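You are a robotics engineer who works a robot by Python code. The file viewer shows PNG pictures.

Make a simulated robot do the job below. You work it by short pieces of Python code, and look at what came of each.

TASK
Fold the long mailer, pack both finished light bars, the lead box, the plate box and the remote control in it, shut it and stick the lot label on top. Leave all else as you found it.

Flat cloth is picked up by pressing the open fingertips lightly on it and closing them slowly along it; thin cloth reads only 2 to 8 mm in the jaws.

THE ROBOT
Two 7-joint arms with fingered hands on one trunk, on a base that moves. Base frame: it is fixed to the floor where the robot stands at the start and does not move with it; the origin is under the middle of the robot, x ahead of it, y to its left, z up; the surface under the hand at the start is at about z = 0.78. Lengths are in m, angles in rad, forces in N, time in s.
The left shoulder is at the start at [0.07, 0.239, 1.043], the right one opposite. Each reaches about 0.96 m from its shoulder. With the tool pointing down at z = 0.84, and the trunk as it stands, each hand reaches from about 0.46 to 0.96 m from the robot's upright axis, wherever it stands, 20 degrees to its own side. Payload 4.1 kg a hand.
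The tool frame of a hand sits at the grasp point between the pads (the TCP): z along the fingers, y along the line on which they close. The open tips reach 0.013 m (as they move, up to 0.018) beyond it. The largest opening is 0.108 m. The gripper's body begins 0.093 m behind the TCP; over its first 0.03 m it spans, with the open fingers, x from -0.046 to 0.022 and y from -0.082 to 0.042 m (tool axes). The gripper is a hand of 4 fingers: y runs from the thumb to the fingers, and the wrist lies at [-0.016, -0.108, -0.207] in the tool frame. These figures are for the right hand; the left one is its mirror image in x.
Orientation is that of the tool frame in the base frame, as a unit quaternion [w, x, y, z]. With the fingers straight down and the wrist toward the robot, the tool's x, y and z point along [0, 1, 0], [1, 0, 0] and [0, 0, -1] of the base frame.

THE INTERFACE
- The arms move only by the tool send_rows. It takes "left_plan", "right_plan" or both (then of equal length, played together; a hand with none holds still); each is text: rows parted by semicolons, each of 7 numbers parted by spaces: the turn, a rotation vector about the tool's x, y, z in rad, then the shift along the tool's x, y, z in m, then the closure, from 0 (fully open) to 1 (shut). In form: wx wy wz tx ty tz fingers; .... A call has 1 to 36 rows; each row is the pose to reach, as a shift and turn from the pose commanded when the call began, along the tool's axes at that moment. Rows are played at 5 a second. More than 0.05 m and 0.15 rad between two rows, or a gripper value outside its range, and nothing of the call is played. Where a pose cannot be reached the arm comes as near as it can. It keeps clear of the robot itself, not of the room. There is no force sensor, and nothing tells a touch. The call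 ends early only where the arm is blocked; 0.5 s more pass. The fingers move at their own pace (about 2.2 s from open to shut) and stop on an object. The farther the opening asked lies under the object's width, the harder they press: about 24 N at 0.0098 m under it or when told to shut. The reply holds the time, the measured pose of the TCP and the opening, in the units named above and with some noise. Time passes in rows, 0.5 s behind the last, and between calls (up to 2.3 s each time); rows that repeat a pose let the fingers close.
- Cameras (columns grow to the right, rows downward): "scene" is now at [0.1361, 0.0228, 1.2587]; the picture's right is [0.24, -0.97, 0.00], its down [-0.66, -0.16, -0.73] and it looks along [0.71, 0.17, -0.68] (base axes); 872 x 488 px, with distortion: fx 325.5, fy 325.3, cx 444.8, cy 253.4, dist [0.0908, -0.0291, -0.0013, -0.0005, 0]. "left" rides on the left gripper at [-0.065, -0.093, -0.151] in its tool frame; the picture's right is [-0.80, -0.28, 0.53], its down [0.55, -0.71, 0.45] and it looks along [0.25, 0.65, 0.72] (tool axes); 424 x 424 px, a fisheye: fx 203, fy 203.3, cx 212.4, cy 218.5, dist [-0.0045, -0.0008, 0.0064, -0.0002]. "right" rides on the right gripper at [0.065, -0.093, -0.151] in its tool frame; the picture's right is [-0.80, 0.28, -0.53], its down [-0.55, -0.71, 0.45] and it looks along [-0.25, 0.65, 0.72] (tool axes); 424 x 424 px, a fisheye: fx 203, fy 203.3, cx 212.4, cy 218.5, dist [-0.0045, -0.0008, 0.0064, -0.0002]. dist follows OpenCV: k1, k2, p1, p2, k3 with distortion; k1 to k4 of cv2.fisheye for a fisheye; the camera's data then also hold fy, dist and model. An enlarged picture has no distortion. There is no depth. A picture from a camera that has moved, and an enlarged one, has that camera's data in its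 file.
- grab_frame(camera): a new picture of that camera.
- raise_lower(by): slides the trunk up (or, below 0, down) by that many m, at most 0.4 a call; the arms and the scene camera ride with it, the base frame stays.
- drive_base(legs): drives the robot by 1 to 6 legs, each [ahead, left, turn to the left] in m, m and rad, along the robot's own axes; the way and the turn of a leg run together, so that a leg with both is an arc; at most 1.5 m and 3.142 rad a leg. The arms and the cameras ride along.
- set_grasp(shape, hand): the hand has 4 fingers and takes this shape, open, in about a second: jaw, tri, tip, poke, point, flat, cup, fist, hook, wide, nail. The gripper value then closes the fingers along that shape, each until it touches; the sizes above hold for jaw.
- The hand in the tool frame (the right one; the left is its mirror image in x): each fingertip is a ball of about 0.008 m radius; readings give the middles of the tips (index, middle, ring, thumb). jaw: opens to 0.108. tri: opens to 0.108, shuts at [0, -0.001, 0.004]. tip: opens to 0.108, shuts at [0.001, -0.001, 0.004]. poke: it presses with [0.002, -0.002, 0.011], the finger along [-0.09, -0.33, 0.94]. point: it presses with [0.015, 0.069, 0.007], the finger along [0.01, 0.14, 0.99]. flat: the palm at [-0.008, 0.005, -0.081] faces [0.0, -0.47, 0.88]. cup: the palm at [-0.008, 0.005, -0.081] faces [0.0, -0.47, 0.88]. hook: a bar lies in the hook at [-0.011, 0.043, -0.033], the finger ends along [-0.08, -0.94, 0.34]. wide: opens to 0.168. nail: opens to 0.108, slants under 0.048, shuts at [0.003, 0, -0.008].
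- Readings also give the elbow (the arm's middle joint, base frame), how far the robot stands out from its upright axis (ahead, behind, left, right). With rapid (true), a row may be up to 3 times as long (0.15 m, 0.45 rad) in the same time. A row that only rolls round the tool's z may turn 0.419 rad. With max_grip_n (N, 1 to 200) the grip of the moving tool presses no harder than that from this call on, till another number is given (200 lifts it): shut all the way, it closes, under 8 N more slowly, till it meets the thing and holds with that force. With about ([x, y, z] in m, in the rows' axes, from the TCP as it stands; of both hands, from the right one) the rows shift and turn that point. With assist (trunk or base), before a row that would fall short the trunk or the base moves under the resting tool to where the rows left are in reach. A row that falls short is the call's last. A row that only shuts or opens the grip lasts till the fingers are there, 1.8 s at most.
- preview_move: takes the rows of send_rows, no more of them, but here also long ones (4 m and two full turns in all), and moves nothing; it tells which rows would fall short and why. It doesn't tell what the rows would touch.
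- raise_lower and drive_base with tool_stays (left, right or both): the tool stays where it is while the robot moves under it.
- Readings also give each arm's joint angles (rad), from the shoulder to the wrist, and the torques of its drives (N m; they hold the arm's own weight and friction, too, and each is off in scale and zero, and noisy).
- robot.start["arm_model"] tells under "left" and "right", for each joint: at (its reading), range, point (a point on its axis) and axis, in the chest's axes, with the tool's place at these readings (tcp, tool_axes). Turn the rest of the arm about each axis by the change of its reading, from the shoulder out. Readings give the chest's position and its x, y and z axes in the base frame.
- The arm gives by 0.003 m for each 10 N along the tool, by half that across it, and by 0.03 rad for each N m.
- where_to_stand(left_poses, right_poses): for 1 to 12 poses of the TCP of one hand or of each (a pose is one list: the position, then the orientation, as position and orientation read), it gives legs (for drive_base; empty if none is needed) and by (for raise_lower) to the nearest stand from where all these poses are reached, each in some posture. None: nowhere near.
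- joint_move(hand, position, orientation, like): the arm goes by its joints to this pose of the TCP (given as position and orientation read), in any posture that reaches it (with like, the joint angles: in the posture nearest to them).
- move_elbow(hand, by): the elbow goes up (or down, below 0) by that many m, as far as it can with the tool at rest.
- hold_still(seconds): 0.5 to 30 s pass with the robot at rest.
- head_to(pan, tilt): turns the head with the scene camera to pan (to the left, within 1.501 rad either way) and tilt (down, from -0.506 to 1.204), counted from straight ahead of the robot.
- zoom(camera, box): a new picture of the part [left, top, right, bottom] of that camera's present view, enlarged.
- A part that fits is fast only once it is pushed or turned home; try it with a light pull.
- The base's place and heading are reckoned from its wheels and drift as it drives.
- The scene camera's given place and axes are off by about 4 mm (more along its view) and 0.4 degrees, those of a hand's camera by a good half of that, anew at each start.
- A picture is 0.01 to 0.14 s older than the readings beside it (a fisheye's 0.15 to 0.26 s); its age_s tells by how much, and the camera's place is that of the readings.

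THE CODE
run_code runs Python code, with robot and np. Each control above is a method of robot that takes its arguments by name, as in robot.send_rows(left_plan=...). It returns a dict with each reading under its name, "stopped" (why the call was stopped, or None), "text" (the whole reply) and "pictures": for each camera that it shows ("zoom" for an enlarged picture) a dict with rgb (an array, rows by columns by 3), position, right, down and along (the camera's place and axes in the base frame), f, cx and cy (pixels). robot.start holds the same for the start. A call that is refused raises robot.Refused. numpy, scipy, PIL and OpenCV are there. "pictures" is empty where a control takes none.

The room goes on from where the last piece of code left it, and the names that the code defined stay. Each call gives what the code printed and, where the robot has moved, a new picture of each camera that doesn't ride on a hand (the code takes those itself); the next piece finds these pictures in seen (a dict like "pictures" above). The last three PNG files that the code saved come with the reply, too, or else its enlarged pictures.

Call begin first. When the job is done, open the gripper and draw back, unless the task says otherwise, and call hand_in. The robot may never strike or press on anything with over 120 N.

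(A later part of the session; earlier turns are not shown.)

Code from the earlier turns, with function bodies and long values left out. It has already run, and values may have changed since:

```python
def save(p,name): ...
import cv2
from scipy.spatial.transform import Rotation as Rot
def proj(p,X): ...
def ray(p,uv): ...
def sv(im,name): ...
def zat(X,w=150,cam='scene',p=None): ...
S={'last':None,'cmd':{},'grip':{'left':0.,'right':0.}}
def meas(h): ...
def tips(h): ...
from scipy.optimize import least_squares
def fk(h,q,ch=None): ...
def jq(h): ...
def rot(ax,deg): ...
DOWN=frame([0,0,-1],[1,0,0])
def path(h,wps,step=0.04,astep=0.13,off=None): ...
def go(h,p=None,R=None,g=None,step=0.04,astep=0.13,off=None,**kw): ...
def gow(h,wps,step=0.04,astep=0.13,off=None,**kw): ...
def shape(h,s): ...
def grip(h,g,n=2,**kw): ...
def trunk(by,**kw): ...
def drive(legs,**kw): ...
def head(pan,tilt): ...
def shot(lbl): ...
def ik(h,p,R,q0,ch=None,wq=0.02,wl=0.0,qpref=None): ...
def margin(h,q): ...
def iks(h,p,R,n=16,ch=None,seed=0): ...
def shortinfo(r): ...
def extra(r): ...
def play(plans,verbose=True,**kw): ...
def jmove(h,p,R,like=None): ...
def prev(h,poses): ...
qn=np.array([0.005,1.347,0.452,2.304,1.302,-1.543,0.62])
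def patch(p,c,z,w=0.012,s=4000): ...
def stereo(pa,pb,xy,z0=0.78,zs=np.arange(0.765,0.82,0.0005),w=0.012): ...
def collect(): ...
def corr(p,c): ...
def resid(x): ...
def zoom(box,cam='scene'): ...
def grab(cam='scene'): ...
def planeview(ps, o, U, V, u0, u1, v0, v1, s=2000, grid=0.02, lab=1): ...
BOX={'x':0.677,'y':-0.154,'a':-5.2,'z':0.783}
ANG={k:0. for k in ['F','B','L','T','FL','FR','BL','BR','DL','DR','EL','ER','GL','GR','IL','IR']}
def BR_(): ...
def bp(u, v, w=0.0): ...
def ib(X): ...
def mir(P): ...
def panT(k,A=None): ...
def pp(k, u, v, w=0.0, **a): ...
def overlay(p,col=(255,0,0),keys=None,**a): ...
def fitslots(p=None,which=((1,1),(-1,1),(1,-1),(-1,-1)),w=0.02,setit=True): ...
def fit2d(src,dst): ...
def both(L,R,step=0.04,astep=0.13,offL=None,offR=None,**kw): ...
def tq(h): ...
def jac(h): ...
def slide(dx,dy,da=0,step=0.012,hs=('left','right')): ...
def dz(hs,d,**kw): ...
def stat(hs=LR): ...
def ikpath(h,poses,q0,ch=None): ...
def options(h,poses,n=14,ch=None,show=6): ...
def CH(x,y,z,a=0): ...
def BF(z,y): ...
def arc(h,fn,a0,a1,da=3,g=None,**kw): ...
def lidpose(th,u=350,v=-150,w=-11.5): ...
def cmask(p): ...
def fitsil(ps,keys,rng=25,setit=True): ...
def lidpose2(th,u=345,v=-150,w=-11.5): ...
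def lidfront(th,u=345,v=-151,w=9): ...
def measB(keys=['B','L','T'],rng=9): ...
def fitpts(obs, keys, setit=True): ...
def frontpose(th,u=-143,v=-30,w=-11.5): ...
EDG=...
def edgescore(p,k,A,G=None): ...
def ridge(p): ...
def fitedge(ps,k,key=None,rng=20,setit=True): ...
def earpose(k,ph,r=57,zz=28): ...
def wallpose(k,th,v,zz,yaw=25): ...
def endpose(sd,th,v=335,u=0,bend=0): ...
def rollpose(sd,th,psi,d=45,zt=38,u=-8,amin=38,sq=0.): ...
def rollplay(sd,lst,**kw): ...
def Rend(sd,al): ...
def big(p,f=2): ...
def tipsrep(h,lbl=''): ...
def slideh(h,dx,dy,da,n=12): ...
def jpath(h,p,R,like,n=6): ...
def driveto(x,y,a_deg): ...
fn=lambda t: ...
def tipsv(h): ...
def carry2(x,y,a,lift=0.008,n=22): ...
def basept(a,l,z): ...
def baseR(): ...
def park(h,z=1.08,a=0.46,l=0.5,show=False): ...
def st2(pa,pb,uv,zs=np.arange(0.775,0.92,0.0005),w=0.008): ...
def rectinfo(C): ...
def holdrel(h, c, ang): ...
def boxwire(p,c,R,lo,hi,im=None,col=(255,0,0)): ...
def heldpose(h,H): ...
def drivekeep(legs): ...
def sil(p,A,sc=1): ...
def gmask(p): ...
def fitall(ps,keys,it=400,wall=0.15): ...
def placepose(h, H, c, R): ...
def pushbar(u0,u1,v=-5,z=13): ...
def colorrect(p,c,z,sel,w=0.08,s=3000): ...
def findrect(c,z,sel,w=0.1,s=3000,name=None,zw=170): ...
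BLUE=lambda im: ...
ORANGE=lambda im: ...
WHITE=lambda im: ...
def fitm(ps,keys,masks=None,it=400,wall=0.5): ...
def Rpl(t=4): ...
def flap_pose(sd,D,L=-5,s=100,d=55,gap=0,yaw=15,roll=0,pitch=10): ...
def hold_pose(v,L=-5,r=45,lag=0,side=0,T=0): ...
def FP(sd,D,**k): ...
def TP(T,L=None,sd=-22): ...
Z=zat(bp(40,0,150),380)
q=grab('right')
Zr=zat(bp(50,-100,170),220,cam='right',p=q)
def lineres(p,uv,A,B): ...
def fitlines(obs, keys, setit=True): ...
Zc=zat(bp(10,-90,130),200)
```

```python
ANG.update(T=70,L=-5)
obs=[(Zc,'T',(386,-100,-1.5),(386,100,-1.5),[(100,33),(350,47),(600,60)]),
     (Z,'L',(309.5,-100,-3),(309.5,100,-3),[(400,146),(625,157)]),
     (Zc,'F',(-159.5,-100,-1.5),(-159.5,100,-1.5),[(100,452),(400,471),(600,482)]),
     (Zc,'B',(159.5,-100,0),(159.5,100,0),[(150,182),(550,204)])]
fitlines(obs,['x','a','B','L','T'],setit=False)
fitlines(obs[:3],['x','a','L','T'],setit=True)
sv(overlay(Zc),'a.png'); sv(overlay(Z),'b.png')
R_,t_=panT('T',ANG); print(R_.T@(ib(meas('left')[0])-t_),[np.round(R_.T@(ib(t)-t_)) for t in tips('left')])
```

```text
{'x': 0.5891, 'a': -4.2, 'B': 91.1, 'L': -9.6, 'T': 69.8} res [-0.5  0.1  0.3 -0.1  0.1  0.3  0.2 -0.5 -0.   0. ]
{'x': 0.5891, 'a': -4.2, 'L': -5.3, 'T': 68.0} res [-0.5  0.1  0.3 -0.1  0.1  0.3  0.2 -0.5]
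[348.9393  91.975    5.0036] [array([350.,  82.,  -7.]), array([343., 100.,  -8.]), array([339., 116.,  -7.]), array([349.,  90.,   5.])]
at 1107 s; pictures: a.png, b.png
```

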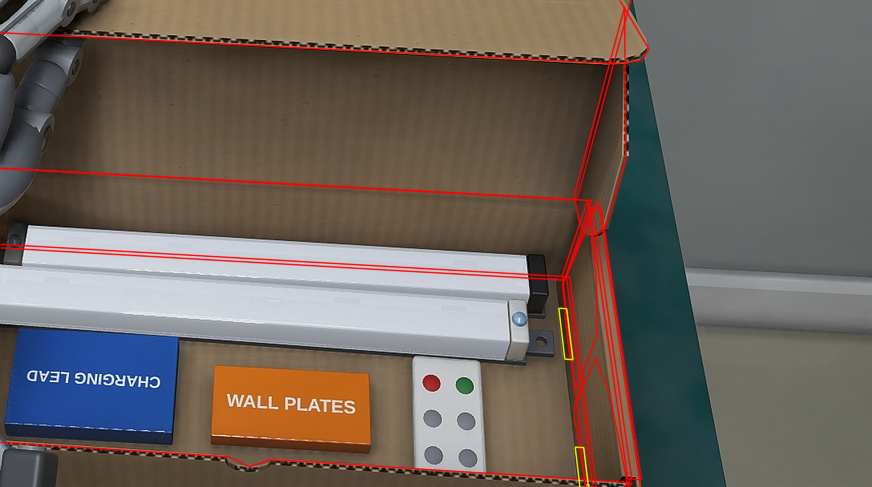

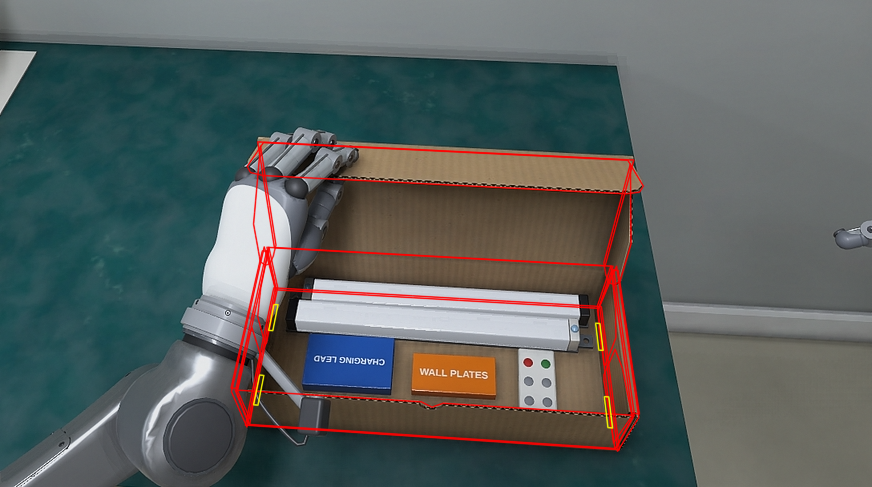

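```python
P0,R0=[x.copy() for x in S['cmd']['left']]
C0=pp('L',309.5,90,0); Vax=BR_()[:,1]
def RV(d): return Rot.from_rotvec(-Vax*np.radians(d)).as_matrix()    # closing direction
def TP2(d): return C0+RV(d)@(P0-C0)+BR_()@np.array([0.0002*max(d,0),0,0]),RV(0.35*d if d>0 else d*0.8)@R0
print(ib(P0),ib(TP2(32)[0])); print(prev('left',[(*TP2(d),1.0) for d in range(4,36,4)]))
arc('left',TP2,0,30,da=4)
Z=zat(bp(40,-60,190),240); save(Z,'a.png')
q=grab('right'); Zr=zat(bp(50,-100,170),220,cam='right',p=q); sv(cv2.resize(Zr['rgb'],(848,848)),'b.png')
```

```text
[ 60.0571  91.2105 236.6127] [ 68.5811  91.2105 217.1512]
every row is in reach
left fingertips at the last pose, as now bent (base frame): [[0.667, -0.138, 1.013], [0.675, -0.121, 1.012], [0.68, -0.104, 1.01], [0.665, -0.13, 1.0]]
{"left joints allow a turn about the tool's z of": [5.061, -1.92]}
left p [ 0.6635 -0.1267  1.0075] err mm [0.2 0.3 6.2] deg [-0.1 -1.  -0. ] gap 0.0028 q [ 0.23  0.56 -0.88  1.56 -2.14 -0.87  2.71]
at 1110 s; pictures: scene, a.png, b.png
```

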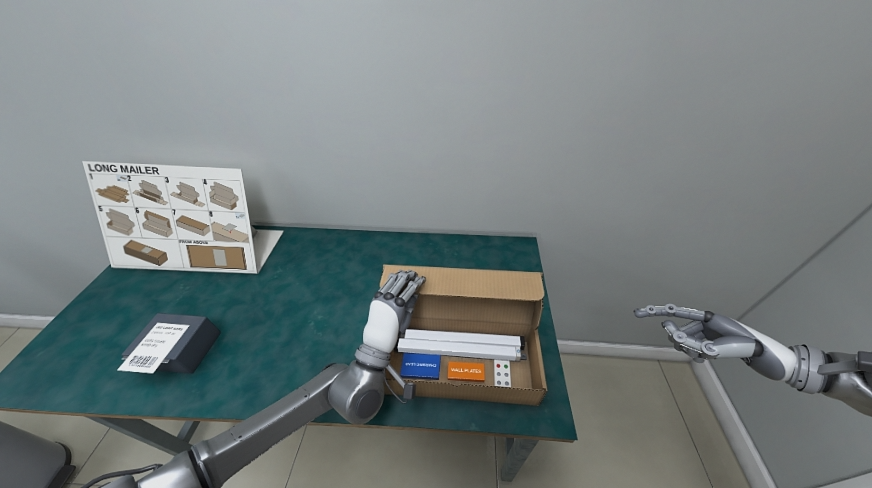

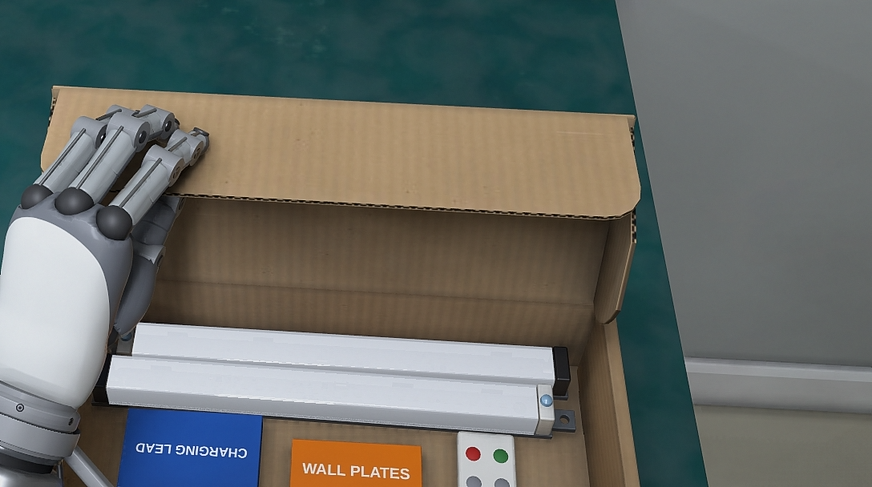

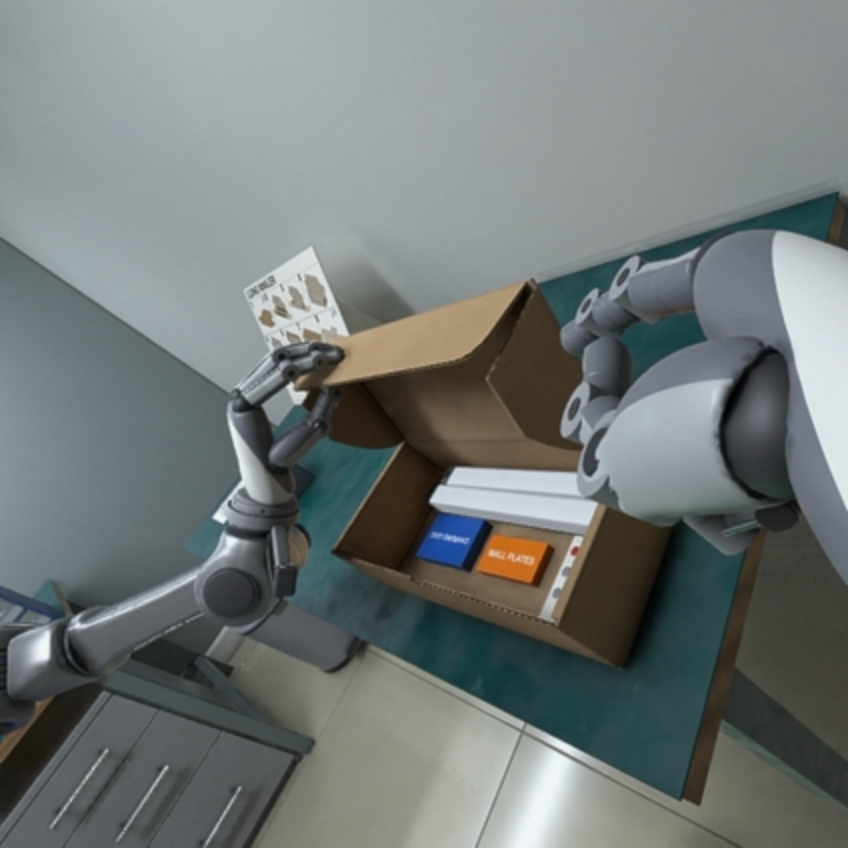

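```python
ANG.update(T=98,L=-10)
obs=[(Z,'T',(386,-100,-1.5),(386,100,-1.5),[(200,196),(400,207),(600,218)]),
     (Z,'L',(309.5,-100,-3),(309.5,100,-3),[(60,86),(350,100),(630,115)])]
fitlines(obs,['L','T'])
```

```text
{'L': -11.1, 'T': 100.6} res [-0.4  0.   0.4 -0.4 -0.3  0.7]
at 1110 s; pictures: none, as the robot has not moved
```

```python
arc('left',TP2,30,-4,da=5,verbose=False)
go('left',*hold_pose(91,L=-11,T=65,r=41,lag=5,side=-22),step=0.005,astep=0.05)
print(tq('left'))
grip('left',0.5,n=4,max_grip_n=200)
Z=zat(bp(40,0,150),380); save(Z,'a.png')
go('left',*hold_pose(100,L=-11,T=65,r=125,lag=0,side=-22),step=0.015)
go('left',bp(-80,300,330),BF([0.2,-0.3,-1],[1,-0.3,0]),0.0,step=0.035)
Z=zat(bp(20,0,130),400); save(Z,'b.png')
```

```text
{"left joints allow a turn about the tool's z of": [3.491, -1.047]}
left p [ 0.6739 -0.128   1.0361] err mm [-0.4  0.   0.2] deg [ 0.1 -0.3 -0. ] gap 0.0019 q [ 0.06  0.42 -0.62  1.85 -1.46 -0.32  1.99]
[10.83  1.95  4.14  6.61  0.    0.07  0.23]
{"left joints allow a turn about the tool's z of": [3.491, -1.047]}
left p [ 0.6742 -0.1279  1.0362] err mm [-0.1  0.1  0.3] deg [ 0.1  0.  -0.1] gap 0.0517 q [ 0.06  0.41 -0.63  1.85 -1.41 -0.32  1.94]
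{"left joints allow a turn about the tool's z of": [5.76, -1.222]}
left p [ 0.6088 -0.1144  1.086 ] err mm [ 0.3 -0.2 -1. ] deg [-0.1 -0.2 -0.1] gap 0.0516 q [ 0.04  0.58 -0.81  2.2  -0.96 -0.62  1.53]
{"left joints allow a turn about the tool's z of": [0.175, 0.0]}
left p [0.5327 0.0908 1.1156] err mm [ 1.4 -1.3  2.6] deg [-0.3 -0.2 -0.1] gap 0.1039 q [ 1.12  1.87 -1.86  2.51 -0.38 -0.36  2.06]
at 1119 s; pictures: scene, a.png, b.png
```

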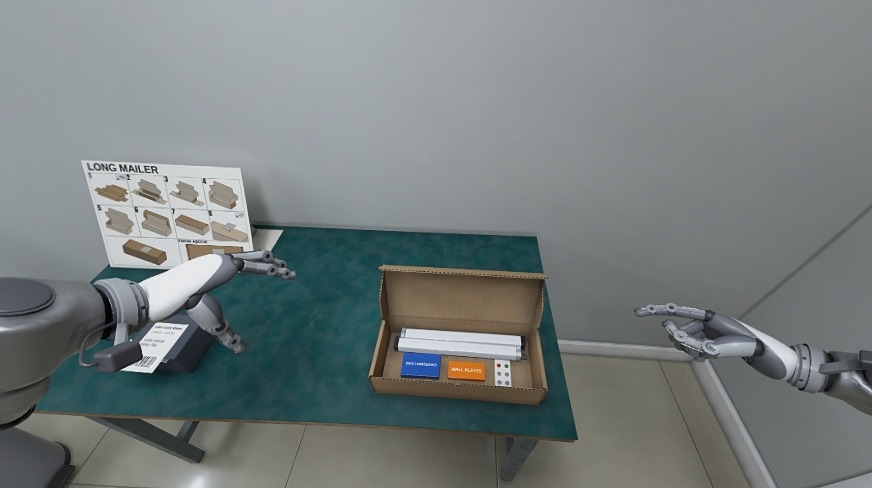

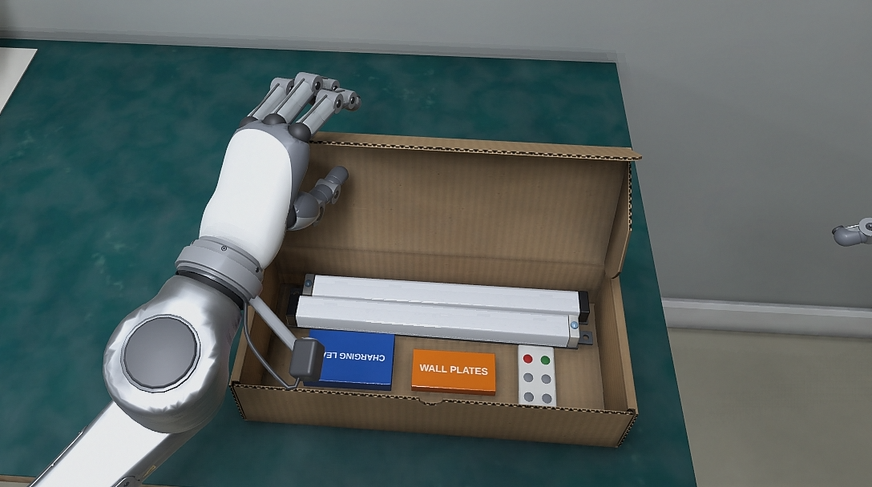

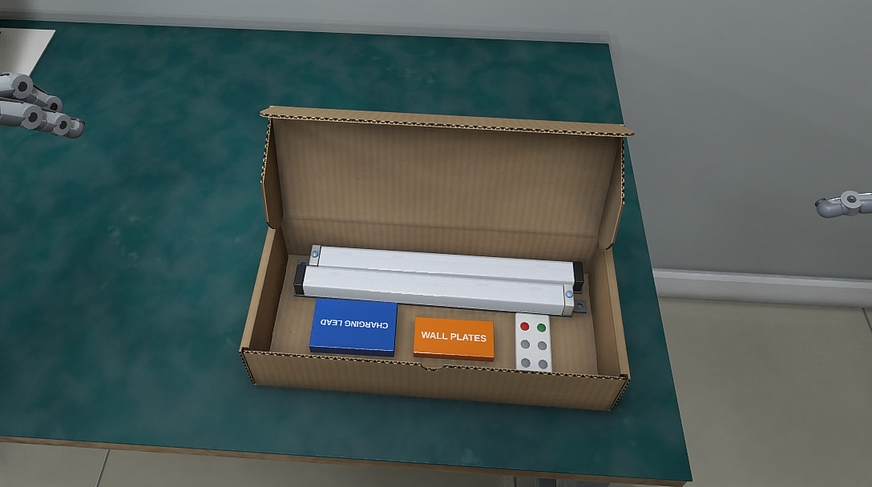

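```python
ANG.update(T=66,L=-11)
obs=[(Z,'T',(386,-100,-1.5),(386,100,-1.5),[(300,118),(450,126),(600,133)]),
     (Z,'L',(309.5,-100,-3),(309.5,100,-3),[(272,106),(450,114),(622,123)]),
     (Z,'F',(-159.5,-100,-1.5),(-159.5,100,-1.5),[(260,352),(380,362),(500,370),(610,376)]),
     (Z,'B',(159.5,-100,0),(159.5,100,0),[(300,219),(590,234)])]
fitlines(obs,['x','a','B','L','T'])
fitall(Z,['y'],wall=0.5)
Zl=zat(bp(0,120,110),190); Zr=zat(bp(0,-120,110),190)
sv(overlay(Zl),'a.png'); sv(overlay(Zr),'b.png')
q1=jpath('left',basept(0.50,0.40,1.15),baseR()@DOWN,qn)
```

```text
{'x': 0.5903, 'a': -4.3, 'B': 90.1, 'L': -12.1, 'T': 59.8} res [-0.2  0.3 -0.1  0.3 -0.4  0.2 -1.3  0.7  0.8 -0.2  0.7 -0.7]
{'y': -0.2128}
q1 [ 0.1454  1.1819  0.0369  2.4375  0.9589 -1.5459  0.8107] err 0.0 0.0
  tcp [0.5283 0.0907 1.1181] wrist [0.4364 0.1753 1.248 ] elbow [0.21   0.4236 1.4428]
  tcp [0.6004 0.087  1.1447] wrist [0.4859 0.154  1.2666] elbow [0.2526 0.4249 1.4114]
  tcp [0.6463 0.0942 1.1651] wrist [0.5201 0.1412 1.2849] elbow [0.279  0.4243 1.3659]
  tcp [0.6621 0.1202 1.1728] wrist [0.5385 0.1478 1.3011] elbow [0.2857 0.4218 1.312 ]
  tcp [0.6449 0.1634 1.1661] wrist [0.5396 0.1791 1.3116] elbow [0.271  0.4169 1.2553]
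  tcp [0.5935 0.2167 1.15  ] wrist [0.5184 0.2328 1.3131] elbow [0.235  0.4084 1.2016]
at 1119 s; pictures: a.png, b.png
```

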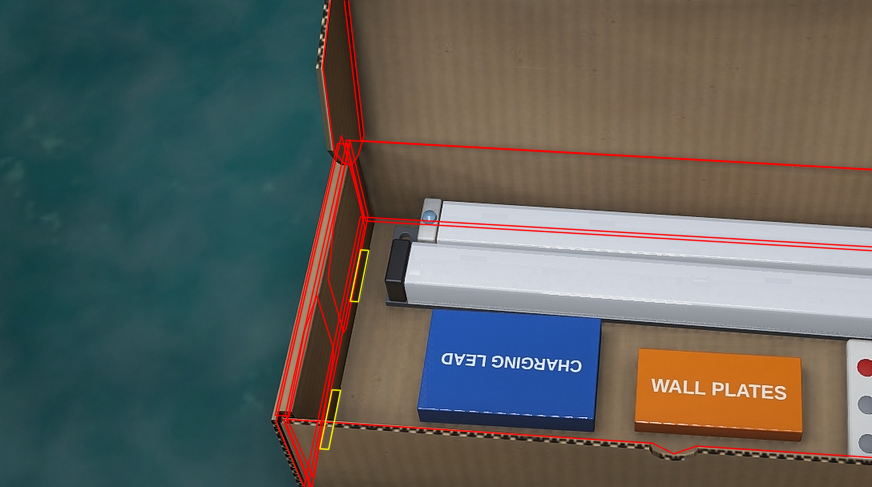

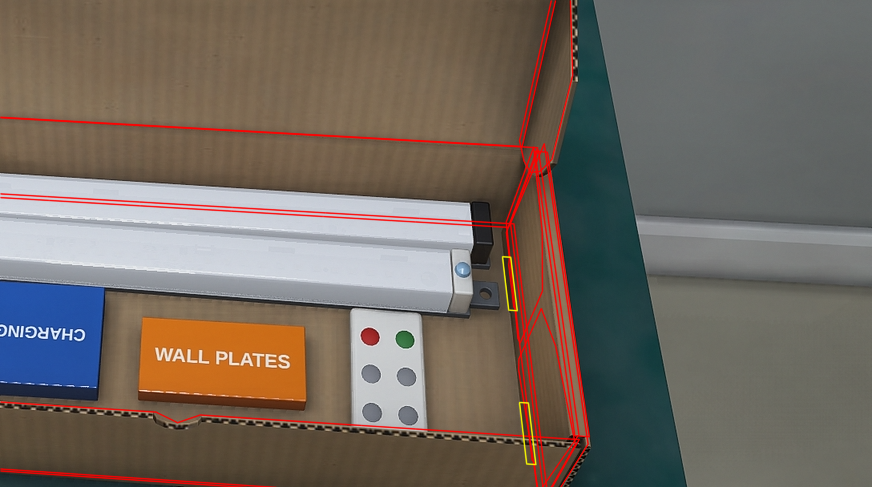

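```python
jmove('left',basept(0.50,0.40,1.15),baseR()@DOWN,like=q1)
def lidpush(L,s=None,v=0,pitch=0,g=0.0,gap=0):
    s=np.interp(L,[-12,20,50],[143,136,130]) if s is None else s
    F=pp('L',159.5+s,v,-11.5-gap,L=L); a=np.radians(pitch); R=BF([np.sin(a),0,-np.cos(a)],[np.cos(a),0,np.sin(a)])
    return F-R@np.array([0,(122.5-104*g)/2,0.004]),R,g
def wedge(L,T,s=130,r=53,v=0,eT=0,eF=0):
    F=pp('L',159.5+s,v,-11.5+eF,L=L); Th=pp('T',309.5+r,v,-11.5+eT,L=L,T=T); y=F-Th; d=np.linalg.norm(y); y/=d
    x=BR_()[:,1]; R=np.stack([x,y,np.cross(x,y)],1)
    return (F+Th)/2-R[:,2]*0.0035,R,(122.5-d*1000)/104
seq=[lidpush(L) for L in (-12,10,30,50)]+[wedge(52,60),wedge(54,85),wedge(56,110),wedge(66,112)]+[lidpush(90,pitch=25,g=0.2)]
for p,R,g in seq: print(np.round(ib(p)),np.round(np.degrees(np.arctan2(R[0,2],-R[2,2]))),round(g,2))
for bx,by,zc in [(-0.10,-0.08,1.25),(-0.10,-0.08,1.18),(-0.14,-0.08,1.2),(-0.10,-0.16,1.22),(-0.06,-0.16,1.25)]:
    ch=CH(bx,by,zc,0); ps=[(p,R) for p,R,g in seq]
    qs,w=ikpath('right',ps,ik('right',*ps[0],qn,ch)[0],ch); print(bx,by,zc,np.round(w,3),[float(round(margin('right',q).min(),2)) for q in qs],np.round(qs[-2],2),np.round(fk('right',qs[-2],ch)[2][3],2))
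```

```text
left p [0.5947 0.2169 1.1493] err mm [ 1.2  0.2 -0.7] deg [ 0.2 -0.2 -0. ] gap 0.1079 q [ 0.12  1.2   0.04  2.45  0.95 -1.53  0.82]
[-61134.      0.    223.] 0.0 0.0
[-61188.      0.    223.] 0.0 0.0
[-61232.      0.    206.] 0.0 0.0
[-61267.      0.    177.] 0.0 0.0
[-58.  -0. 170.] 5.0 0.46
[-57.   0. 154.] 25.0 0.5
[-51.   0. 142.] 46.0 0.56
[-58.  -0. 118.] 58.0 0.57
[-46141.     -0. -21395.] 25.0 0.2
-0.1 -0.08 1.25 [59.707  2.471] [0.03, 0.03, 0.03, 0.03, 0.03, 0.03, 0.09, 0.27, 0.05] [-0.08 -0.09 -0.11  1.97  2.59  0.28 -2.72] [-0.03 -0.28  0.87]
-0.1 -0.08 1.18 [59.706  2.438] [0.03, 0.03, 0.03, 0.03, 0.03, 0.03, 0.03, 0.33, 0.03] [ 0.74  0.77 -1.17  2.19  2.46  1.52 -1.62] [ 0.23 -0.54  0.99]
-0.14 -0.08 1.2 [59.667  2.731] [0.03, 0.03, 0.03, 0.03, 0.03, 0.03, 0.03, 0.39, 0.09] [ 0.78  0.74 -1.2   2.03  2.47  1.45 -1.54] [ 0.2  -0.52  1.01]
-0.1 -0.16 1.22 [59.713  2.439] [0.03, 0.03, 0.03, 0.03, 0.03, 0.07, 0.33, 0.37, 0.06] [ 0.04 -0.04 -0.4   2.01  2.19  0.61 -2.35] [ 0.01 -0.37  0.84]
-0.06 -0.16 1.25 [59.753  2.414] [0.03, 0.03, 0.03, 0.03, 0.03, 0.11, 0.39, 0.4, 0.06] [-0.07 -0.01 -0.49  2.04  2.04  0.61 -2.22] [ 0.01 -0.38  0.87]
at 1122 s; pictures: scene
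```

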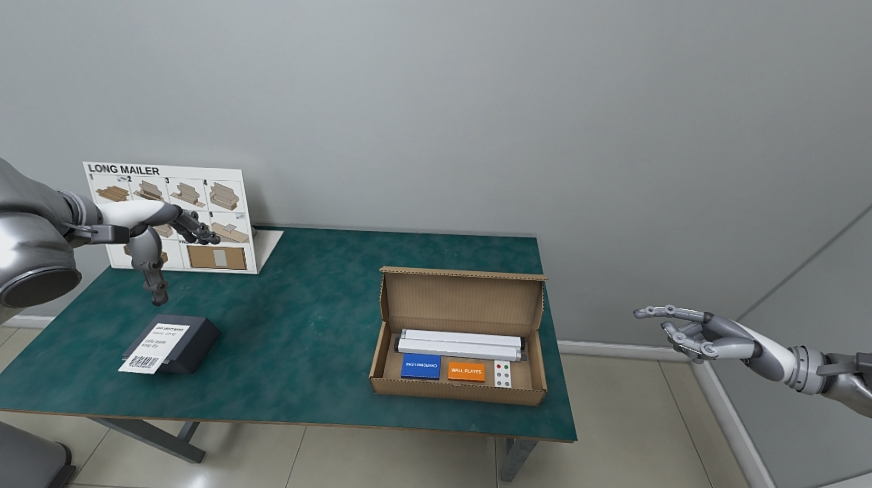

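```python
def lidpush(L,s=None,v=0,pitch=0,g=0.0,gap=0):
    s=np.interp(L,[-12,20,50],[143,136,130]) if s is None else s
    F=pp('L',159.5+s,v,-11.5-gap,L=L); a=np.radians(pitch); R=BF([np.sin(a),0,-np.cos(a)],[np.cos(a),0,np.sin(a)])
    return F-R@np.array([0,(122.5-104*g)/2000,0.004]),R,g
seq=[lidpush(L) for L in (-12,10,30,50)]+[wedge(52,60),wedge(53,72),wedge(54,85),wedge(55,98),wedge(56,110),wedge(66,112)]+[lidpush(78,pitch=35,g=0.2),lidpush(90,pitch=25,g=0.2)]
for p,R,g in seq: print(np.round(ib(p)),np.round(np.degrees(np.arctan2(R[0,2],-R[2,2]))),round(g,2))
for bx,by,zc in [(-0.10,-0.08,1.25),(-0.10,-0.08,1.18),(-0.14,-0.08,1.2),(-0.10,-0.16,1.22),(-0.14,-0.16,1.18),(-0.06,-0.2,1.22)]:
    ch=CH(bx,by,zc,0); ps=[(p,R) for p,R,g in seq]
    qs,w=ikpath('right',ps,ik('right',*ps[0],qn,ch)[0],ch); print(bx,by,zc,np.round(w,3),[float(round(margin('right',q).min(),2)) for q in qs],np.round(qs[0],2),np.round(qs[-3],2),np.round(fk('right',qs[-3],ch)[2][3],2))
```

```text
[ 54.   0. 223.] 0.0 0.0
[  1.   0. 223.] 0.0 0.0
[-43.   0. 206.] 0.0 0.0
[-78.   0. 177.] 0.0 0.0
[-58.  -0. 170.] 5.0 0.46
[-58.   0. 162.] 14.0 0.47
[-57.   0. 154.] 25.0 0.5
[-54.   0. 147.] 36.0 0.53
[-51.   0. 142.] 46.0 0.56
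[-58.  -0. 118.] 58.0 0.57
[-93.  -0.  92.] 35.0 0.2
[-101.    0.   73.] 25.0 0.2
-0.1 -0.08 1.25 [0. 0.] [0.47, 0.36, 0.3, 0.29, 0.38, 0.45, 0.47, 0.54, 0.65, 0.72, 0.57, 0.53] [ 0.98  0.58 -0.81  1.65  0.56 -1.54  1.05] [ 0.49  0.63 -1.23  1.7  -1.05 -1.28  1.88] [ 0.16 -0.51  0.97]
-0.1 -0.08 1.18 [0. 0.] [0.43, 0.33, 0.26, 0.24, 0.31, 0.34, 0.35, 0.39, 0.48, 0.57, 0.4, 0.36] [ 1.13  0.67 -0.87  1.7   0.73 -1.58  1.12] [ 0.66  0.72 -1.34  1.89 -0.88 -1.43  1.81] [ 0.21 -0.53  0.95]
-0.14 -0.08 1.2 [0. 0.] [0.49, 0.38, 0.31, 0.29, 0.37, 0.45, 0.5, 0.55, 0.64, 0.75, 0.55, 0.52] [ 1.12  0.57 -0.82  1.5   0.65 -1.51  1.  ] [ 0.59  0.64 -1.19  1.73 -0.93 -1.26  1.81] [ 0.15 -0.51  0.95]
-0.1 -0.16 1.22 [0. 0.] [0.44, 0.32, 0.25, 0.22, 0.29, 0.34, 0.38, 0.42, 0.45, 0.43, 0.4, 0.41] [ 1.15  0.5  -0.95  1.6   0.63 -1.57  1.2 ] [ 0.78  0.52 -1.53  1.71 -0.83 -1.58  1.9 ] [ 0.25 -0.53  0.99]
-0.14 -0.16 1.18 [0. 0.] [0.53, 0.41, 0.34, 0.3, 0.37, 0.4, 0.43, 0.45, 0.47, 0.44, 0.42, 0.43] [ 1.3   0.52 -1.02  1.44  0.76 -1.48  1.17] [ 0.91  0.55 -1.54  1.72 -0.71 -1.56  1.91] [ 0.24 -0.53  0.99]
-0.06 -0.2 1.22 [0. 0.] [0.42, 0.3, 0.23, 0.19, 0.25, 0.24, 0.24, 0.22, 0.2, 0.14, 0.19, 0.24] [ 1.23  0.53 -1.11  1.72  0.7  -1.59  1.4 ] [ 0.98  0.43 -1.81  1.77 -0.66 -1.86  2.02] [ 0.34 -0.52  1.02]
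at 1122 s; pictures: none, as the robot has not moved
```

```python
go('right',basept(0.52,-0.40,1.20),baseR()@DOWN,0.0,verbose=False)
shape('right','jaw')
driveto(-0.11,-0.08,0)
trunk(-0.09)
head(-0.15,0.68)
Z=zat(bp(20,0,120),330); fitall(Z,['x','y','a'],wall=0.5); sv(overlay(Z),'a.png'); save(Z,'b.png')
print(meas('right')[0],jq('right'),meas('left')[0],S['last']['chest position'])
```

```text
[-0.1028, -0.0779, -0.007]
{'x': 0.5958, 'y': -0.2162, 'a': -4.5}
[ 0.4139 -0.4793  1.1103] [ 0.264  1.621 -0.168  2.396  1.145 -1.192  0.991] [0.3997 0.3183 1.0606] [-0.0973, -0.0768, 1.2532]
at 1132 s; pictures: scene, a.png, b.png
```

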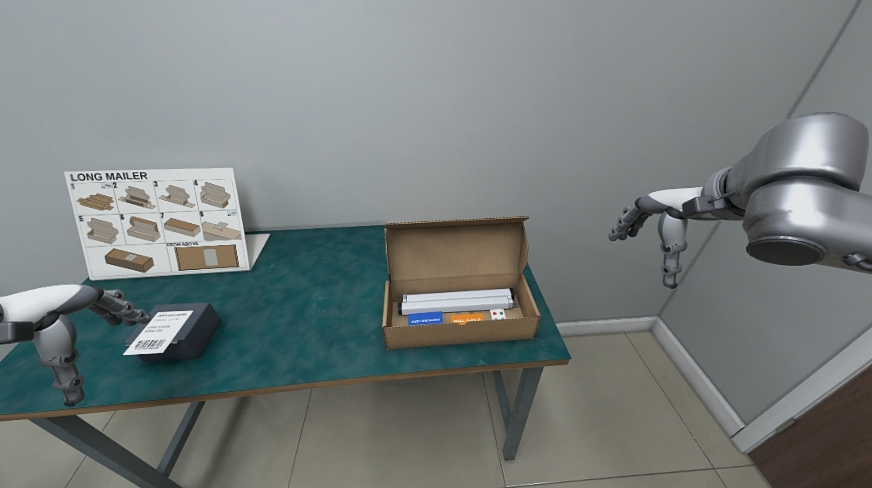

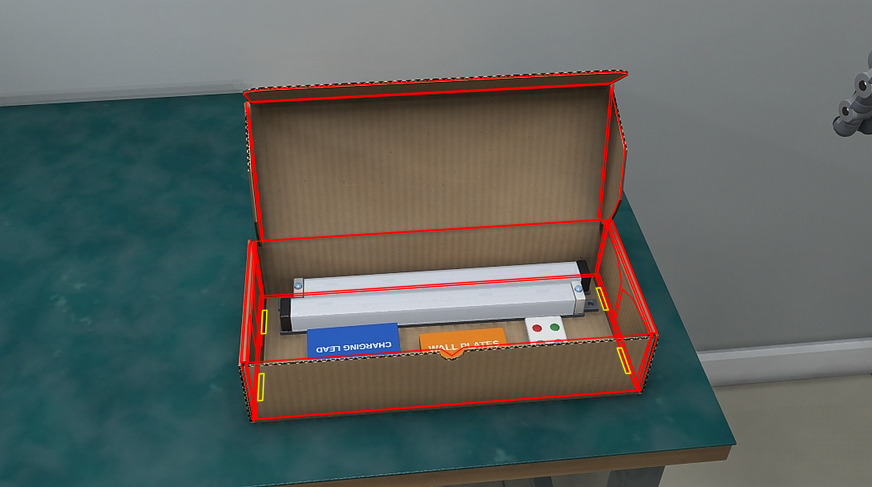

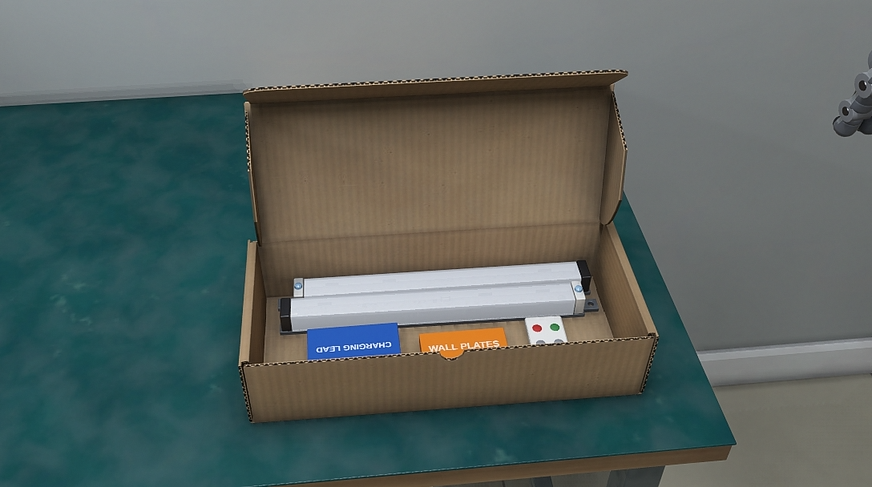

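```python
Rl=BR_()@rot('z',-75)@DOWN
pl=path('left',[(bp(-30,380,200),Rl,0.0),(bp(5,315,55),Rl,0.0)])
print(prev('left',pl)); play({'left':pl})
p0,R0,g0=lidpush(ANG['L'],gap=12)
pl=path('right',[(p0+[-0.12,-0.10,0.11],R0,0.0),(p0+[0,0,0.10],R0,0.0)])
print(prev('right',pl+[(p0,R0,0)])); play({'right':pl})
go('right',p0,R0,0.0,step=0.015)
def side(name,X=None,w=200):
    q=grab('left'); Zq=zat(bp(-20,100,140) if X is None else X,w,cam='left',p=q); sv(cv2.resize(Zq['rgb'],(848,848)),name); return Zq
side('a.png'); Z=zat(bp(20,0,140),330); save(Z,'b.png')
```

```text
every row is in reach
left fingertips at the last pose, as now bent (base frame): [[0.628, 0.036, 0.833], [0.646, 0.04, 0.833], [0.665, 0.043, 0.836], [0.621, 0.16, 0.835]]
{"left joints allow a turn about the tool's z of": [0.524, -3.316]}
left p [0.6247 0.0964 0.8378] err mm [-1.  -1.  -0.2] deg [0.2 0.1 0.1] gap 0.1079 q [ 0.84  0.56 -0.62  1.2   1.4  -1.26 -0.92]
every row is in reach
right fingertips at the last pose, as now bent (base frame): [[0.723, -0.221, 1.001], [0.722, -0.239, 1.001], [0.721, -0.255, 1.005], [0.6, -0.226, 1.002]]
{"right joints allow a turn about the tool's z of": [1.745, -1.92]}
right p [ 0.6629 -0.2215  1.1051] err mm [0.9 0.  1.3] deg [-0.2 -0.2  0.1] gap 0.1045 q [ 1.2   0.68 -0.87  1.66  0.78 -1.58  1.09]
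{"right joints allow a turn about the tool's z of": [1.745, -1.92]}
right p [ 0.6612 -0.2234  1.0051] err mm [-0.8 -1.9  1.3] deg [-0.2 -0.2  0.1] gap 0.1045 q [ 1.06  0.66 -0.94  1.64  0.64 -1.44  1.12]
at 1141 s; pictures: scene, a.png, b.png
```

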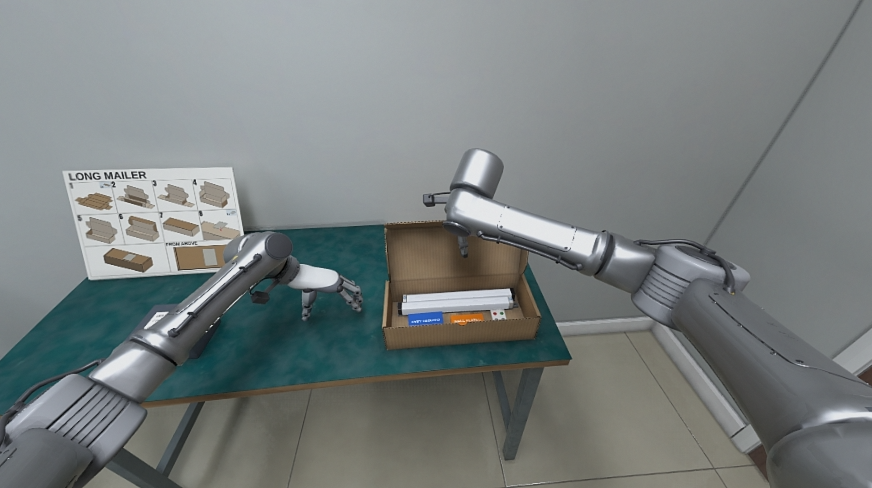

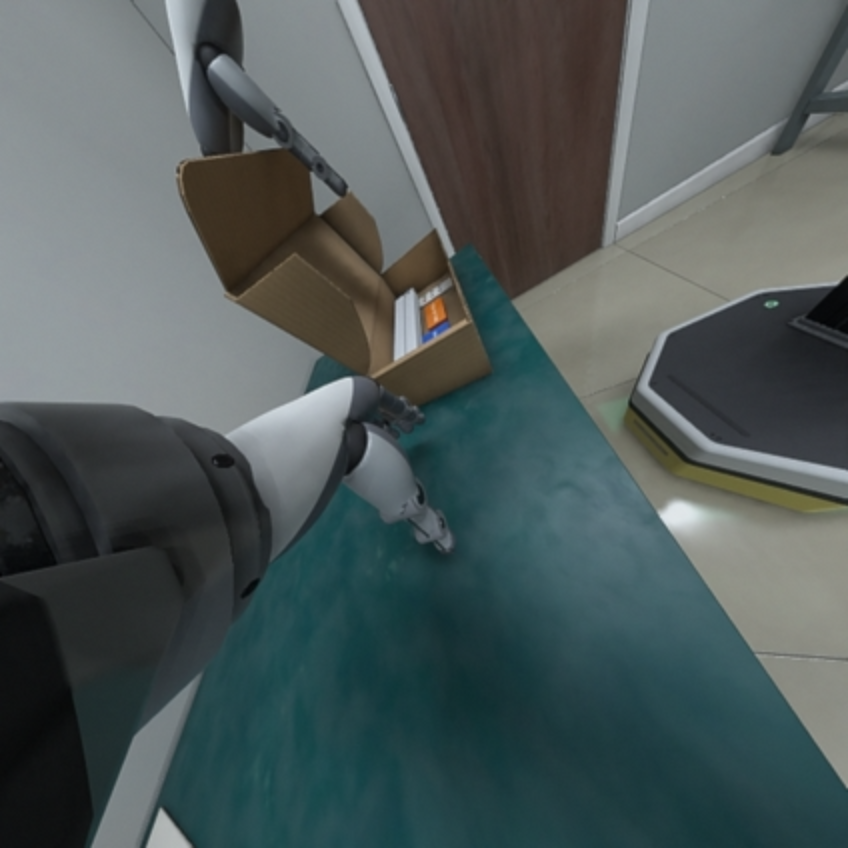

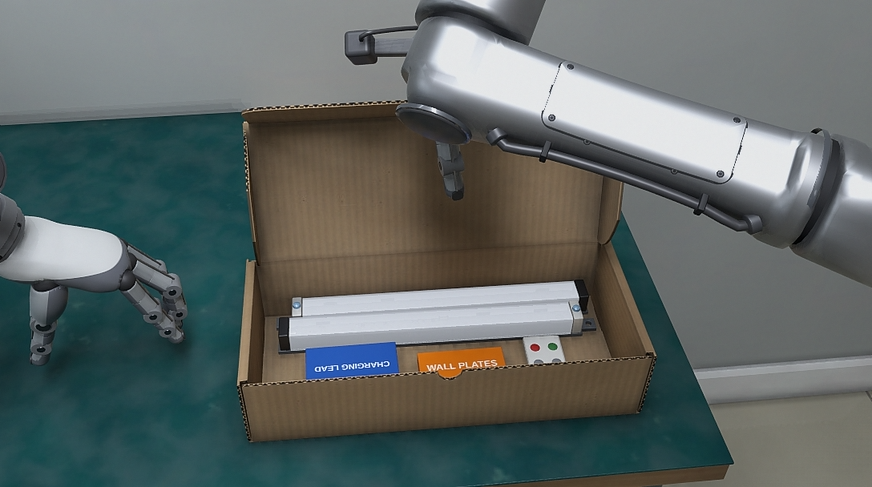

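```python
def side(name,X=None,w=110):
    X=bp(-10,120,120) if X is None else X
    q=grab('left'); Zq=zat(X,w,cam='left',p=q); a,b=proj(Zq,[X,X+[0,0,0.02]]); ang=np.degrees(np.arctan2(b[0]-a[0],a[1]-b[1]))
    im=cv2.resize(Zq['rgb'],(800,800),interpolation=cv2.INTER_CUBIC); im=cv2.warpAffine(im,cv2.getRotationMatrix2D((400,400),ang,1),(800,800)); sv(im,name); return Zq
arc('right',lambda L:lidpush(L)[:2],ANG['L'],25,da=3,g=0.0)
ANG['L']=25
side('a.png'); Z=zat(bp(0,0,110),300); save(Z,'b.png')
```

```text
{"right joints allow a turn about the tool's z of": [1.571, -4.189]}
right p [ 0.5608 -0.2171  0.996 ] err mm [-2.  -3.5  1. ] deg [-0.2 -0.2  0.2] gap 0.1044 q [ 0.94  0.74 -0.95  2.01  0.58 -1.61  1.3 ]
at 1144 s; pictures: scene, a.png, b.png
```

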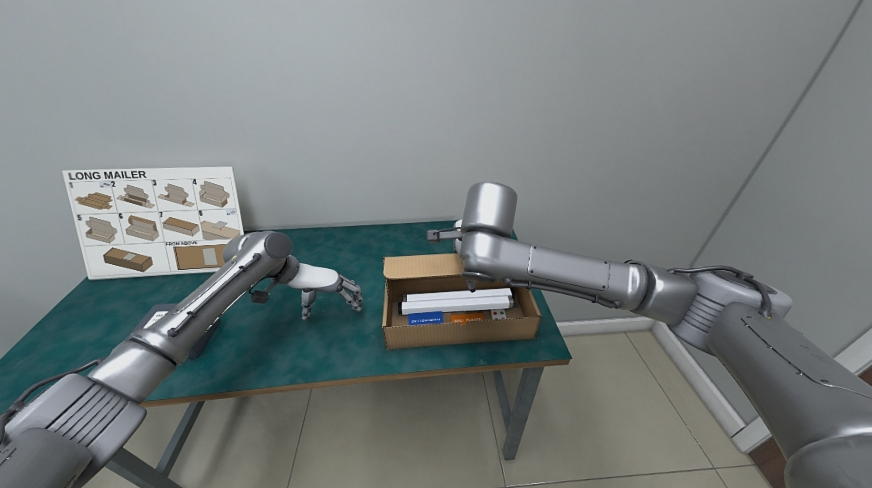

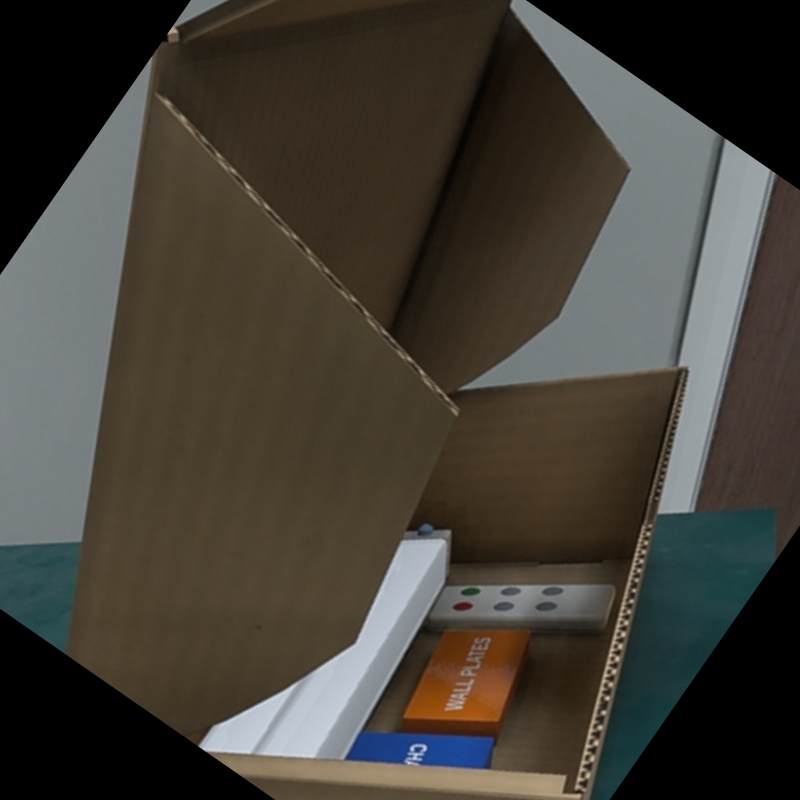

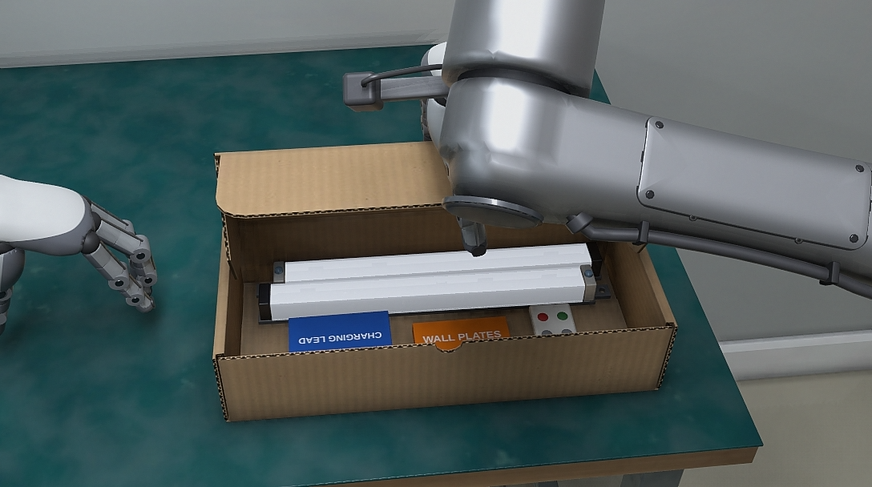

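```python
arc('right',lambda L:lidpush(L)[:2],25,50,da=2.5,g=0.0)
ANG['L']=50
side('a.png',X=bp(-30,100,120),w=150); Z=zat(bp(-20,0,100),300); save(Z,'b.png'); sv(overlay(Z,keys=['L','T','F']),'c.png')
print([np.round(ib(t)) for t in tips('right')])
```

```text
{"right joints allow a turn about the tool's z of": [1.396, -4.363]}
right p [ 0.5167 -0.2138  0.9623] err mm [-1.1 -3.7  2.7] deg [-0.2 -0.3  0.2] gap 0.1042 q [ 0.84  0.75 -0.99  2.13  0.49 -1.64  1.36]
[array([-24.,   6., 175.]), array([-17., -13., 175.]), array([-17., -31., 181.]), array([-140.,  -10.,  177.])]
at 1147 s; pictures: scene, a.png, b.png, c.png
```

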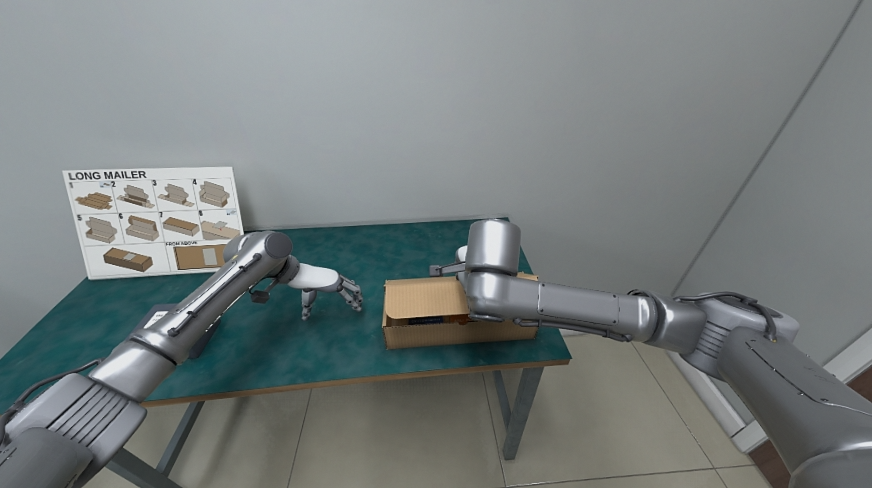

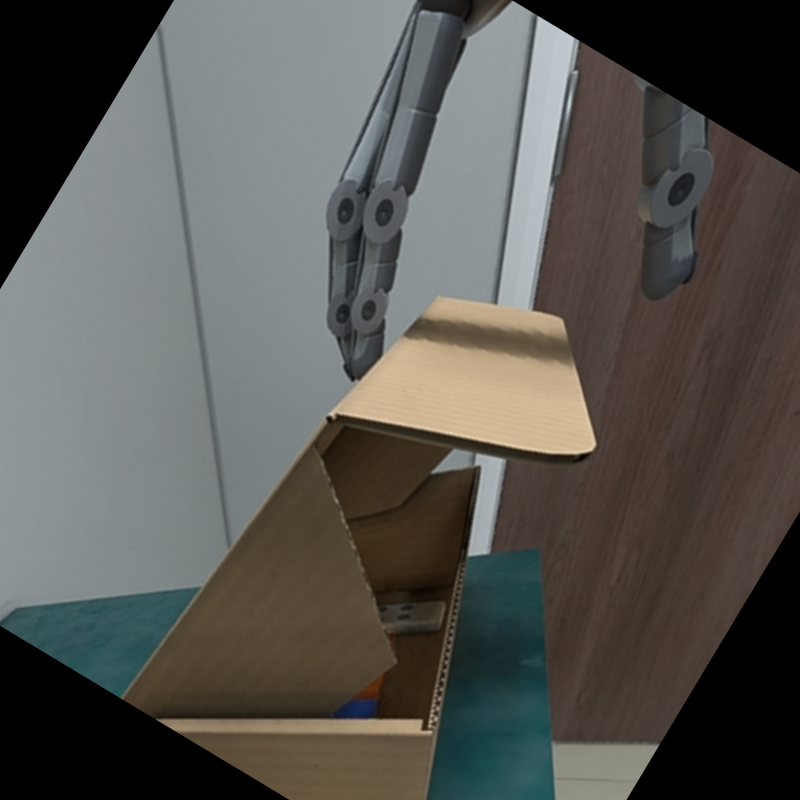

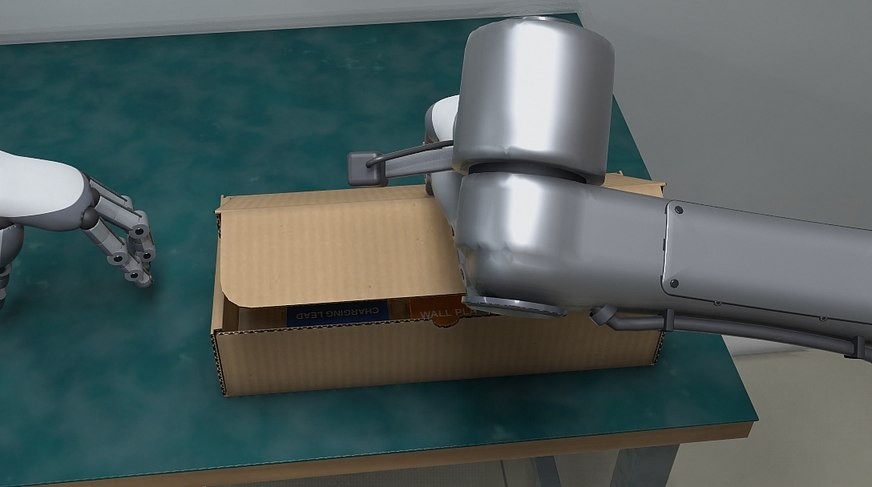

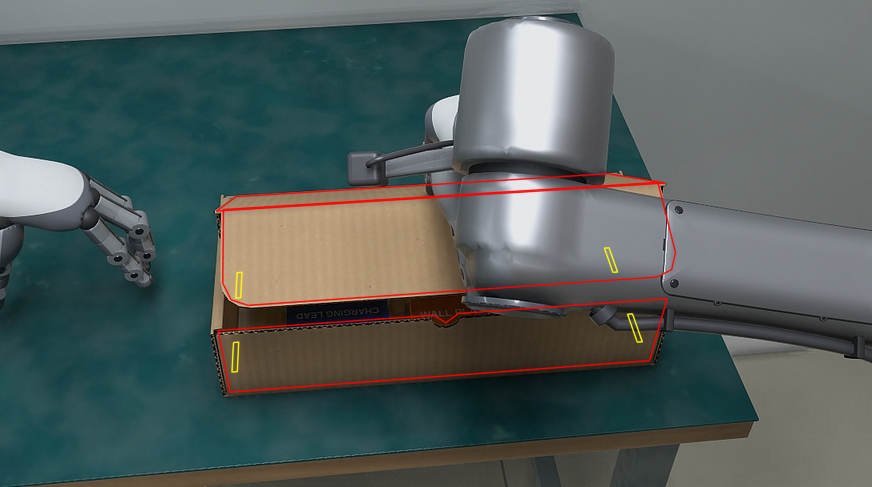

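```python
def wedgeg(L,T,g,s=130,r=53,v=4):
    # fingertips anchored on the lid, thumb aimed at the tuck contact, opening as given
    F=pp('L',159.5+s,v,-11.5,L=L); Th=pp('T',309.5+r,v,-11.5,L=L,T=T); y=F-Th; y/=np.linalg.norm(y)
    x=BR_()[:,1]; R=np.stack([x,y,np.cross(x,y)],1)
    return F-R@np.array([0,(122.5-104*g)/2000,0.0035]),R,g
print([round(wedge(50,T)[2],3) for T in (57,65,72,85,98,110)])
pl=[]
for k in np.linspace(0,1,8)[1:]:
    g=0.45*k; a=lidpush(50,g=g,v=4*k); b=wedgeg(50,60,g); pl.append((a[0]*(1-k)+b[0]*k,Rot.from_rotvec(k*Rot.from_matrix(b[1]@a[1].T).as_rotvec()).as_matrix()@a[1],g))
play({'right':pl})
side('a.png',X=bp(-30,100,120),w=150); print([np.round(ib(t)) for t in tips('right')])
play({'right':[wedgeg(50+(T-60)*0.05,T,0.49) for T in np.arange(63,76,3)]+[wedgeg(50+(T-60)*0.05,T,0.53) for T in np.arange(78,88,3)]})
side('b.png',X=bp(-30,100,120),w=150); Z=zat(bp(-20,0,100),300); sv(overlay(Z,keys=['L','T','F'],L=51.3,T=87),'c.png')
print([np.round(ib(t)) for t in tips('right')])
```

```text
[np.float64(0.453), np.float64(0.462), np.float64(0.472), np.float64(0.496), np.float64(0.527), np.float64(0.56)]
{"right joints allow a turn about the tool's z of": [1.571, -4.189]}
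right p [ 0.5393 -0.211   0.9593] err mm [-2.  -3.1  2.1] deg [-0.3 -0.  -0. ] gap 0.1031 q [ 0.86  0.73 -1.01  2.06  0.44 -1.6   1.35]
[array([ -7.,   9., 172.]), array([  3.,  -9., 175.]), array([ -3., -26., 179.]), array([-107.,   -5.,  170.])]
{"right joints allow a turn about the tool's z of": [1.396, -1.92]}
right p [ 0.5428 -0.211   0.9437] err mm [-2.1 -2.8  0.7] deg [-0.1  0.1  0.1] gap 0.0999 q [ 0.72  0.73 -1.14  2.06 -0.11 -1.46  1.48]
[array([ -8.,   8., 172.]), array([ -1.,  -9., 180.]), array([ -5., -26., 182.]), array([-95.,  -3., 139.])]
at 1152 s; pictures: scene, a.png, b.png, c.png
```

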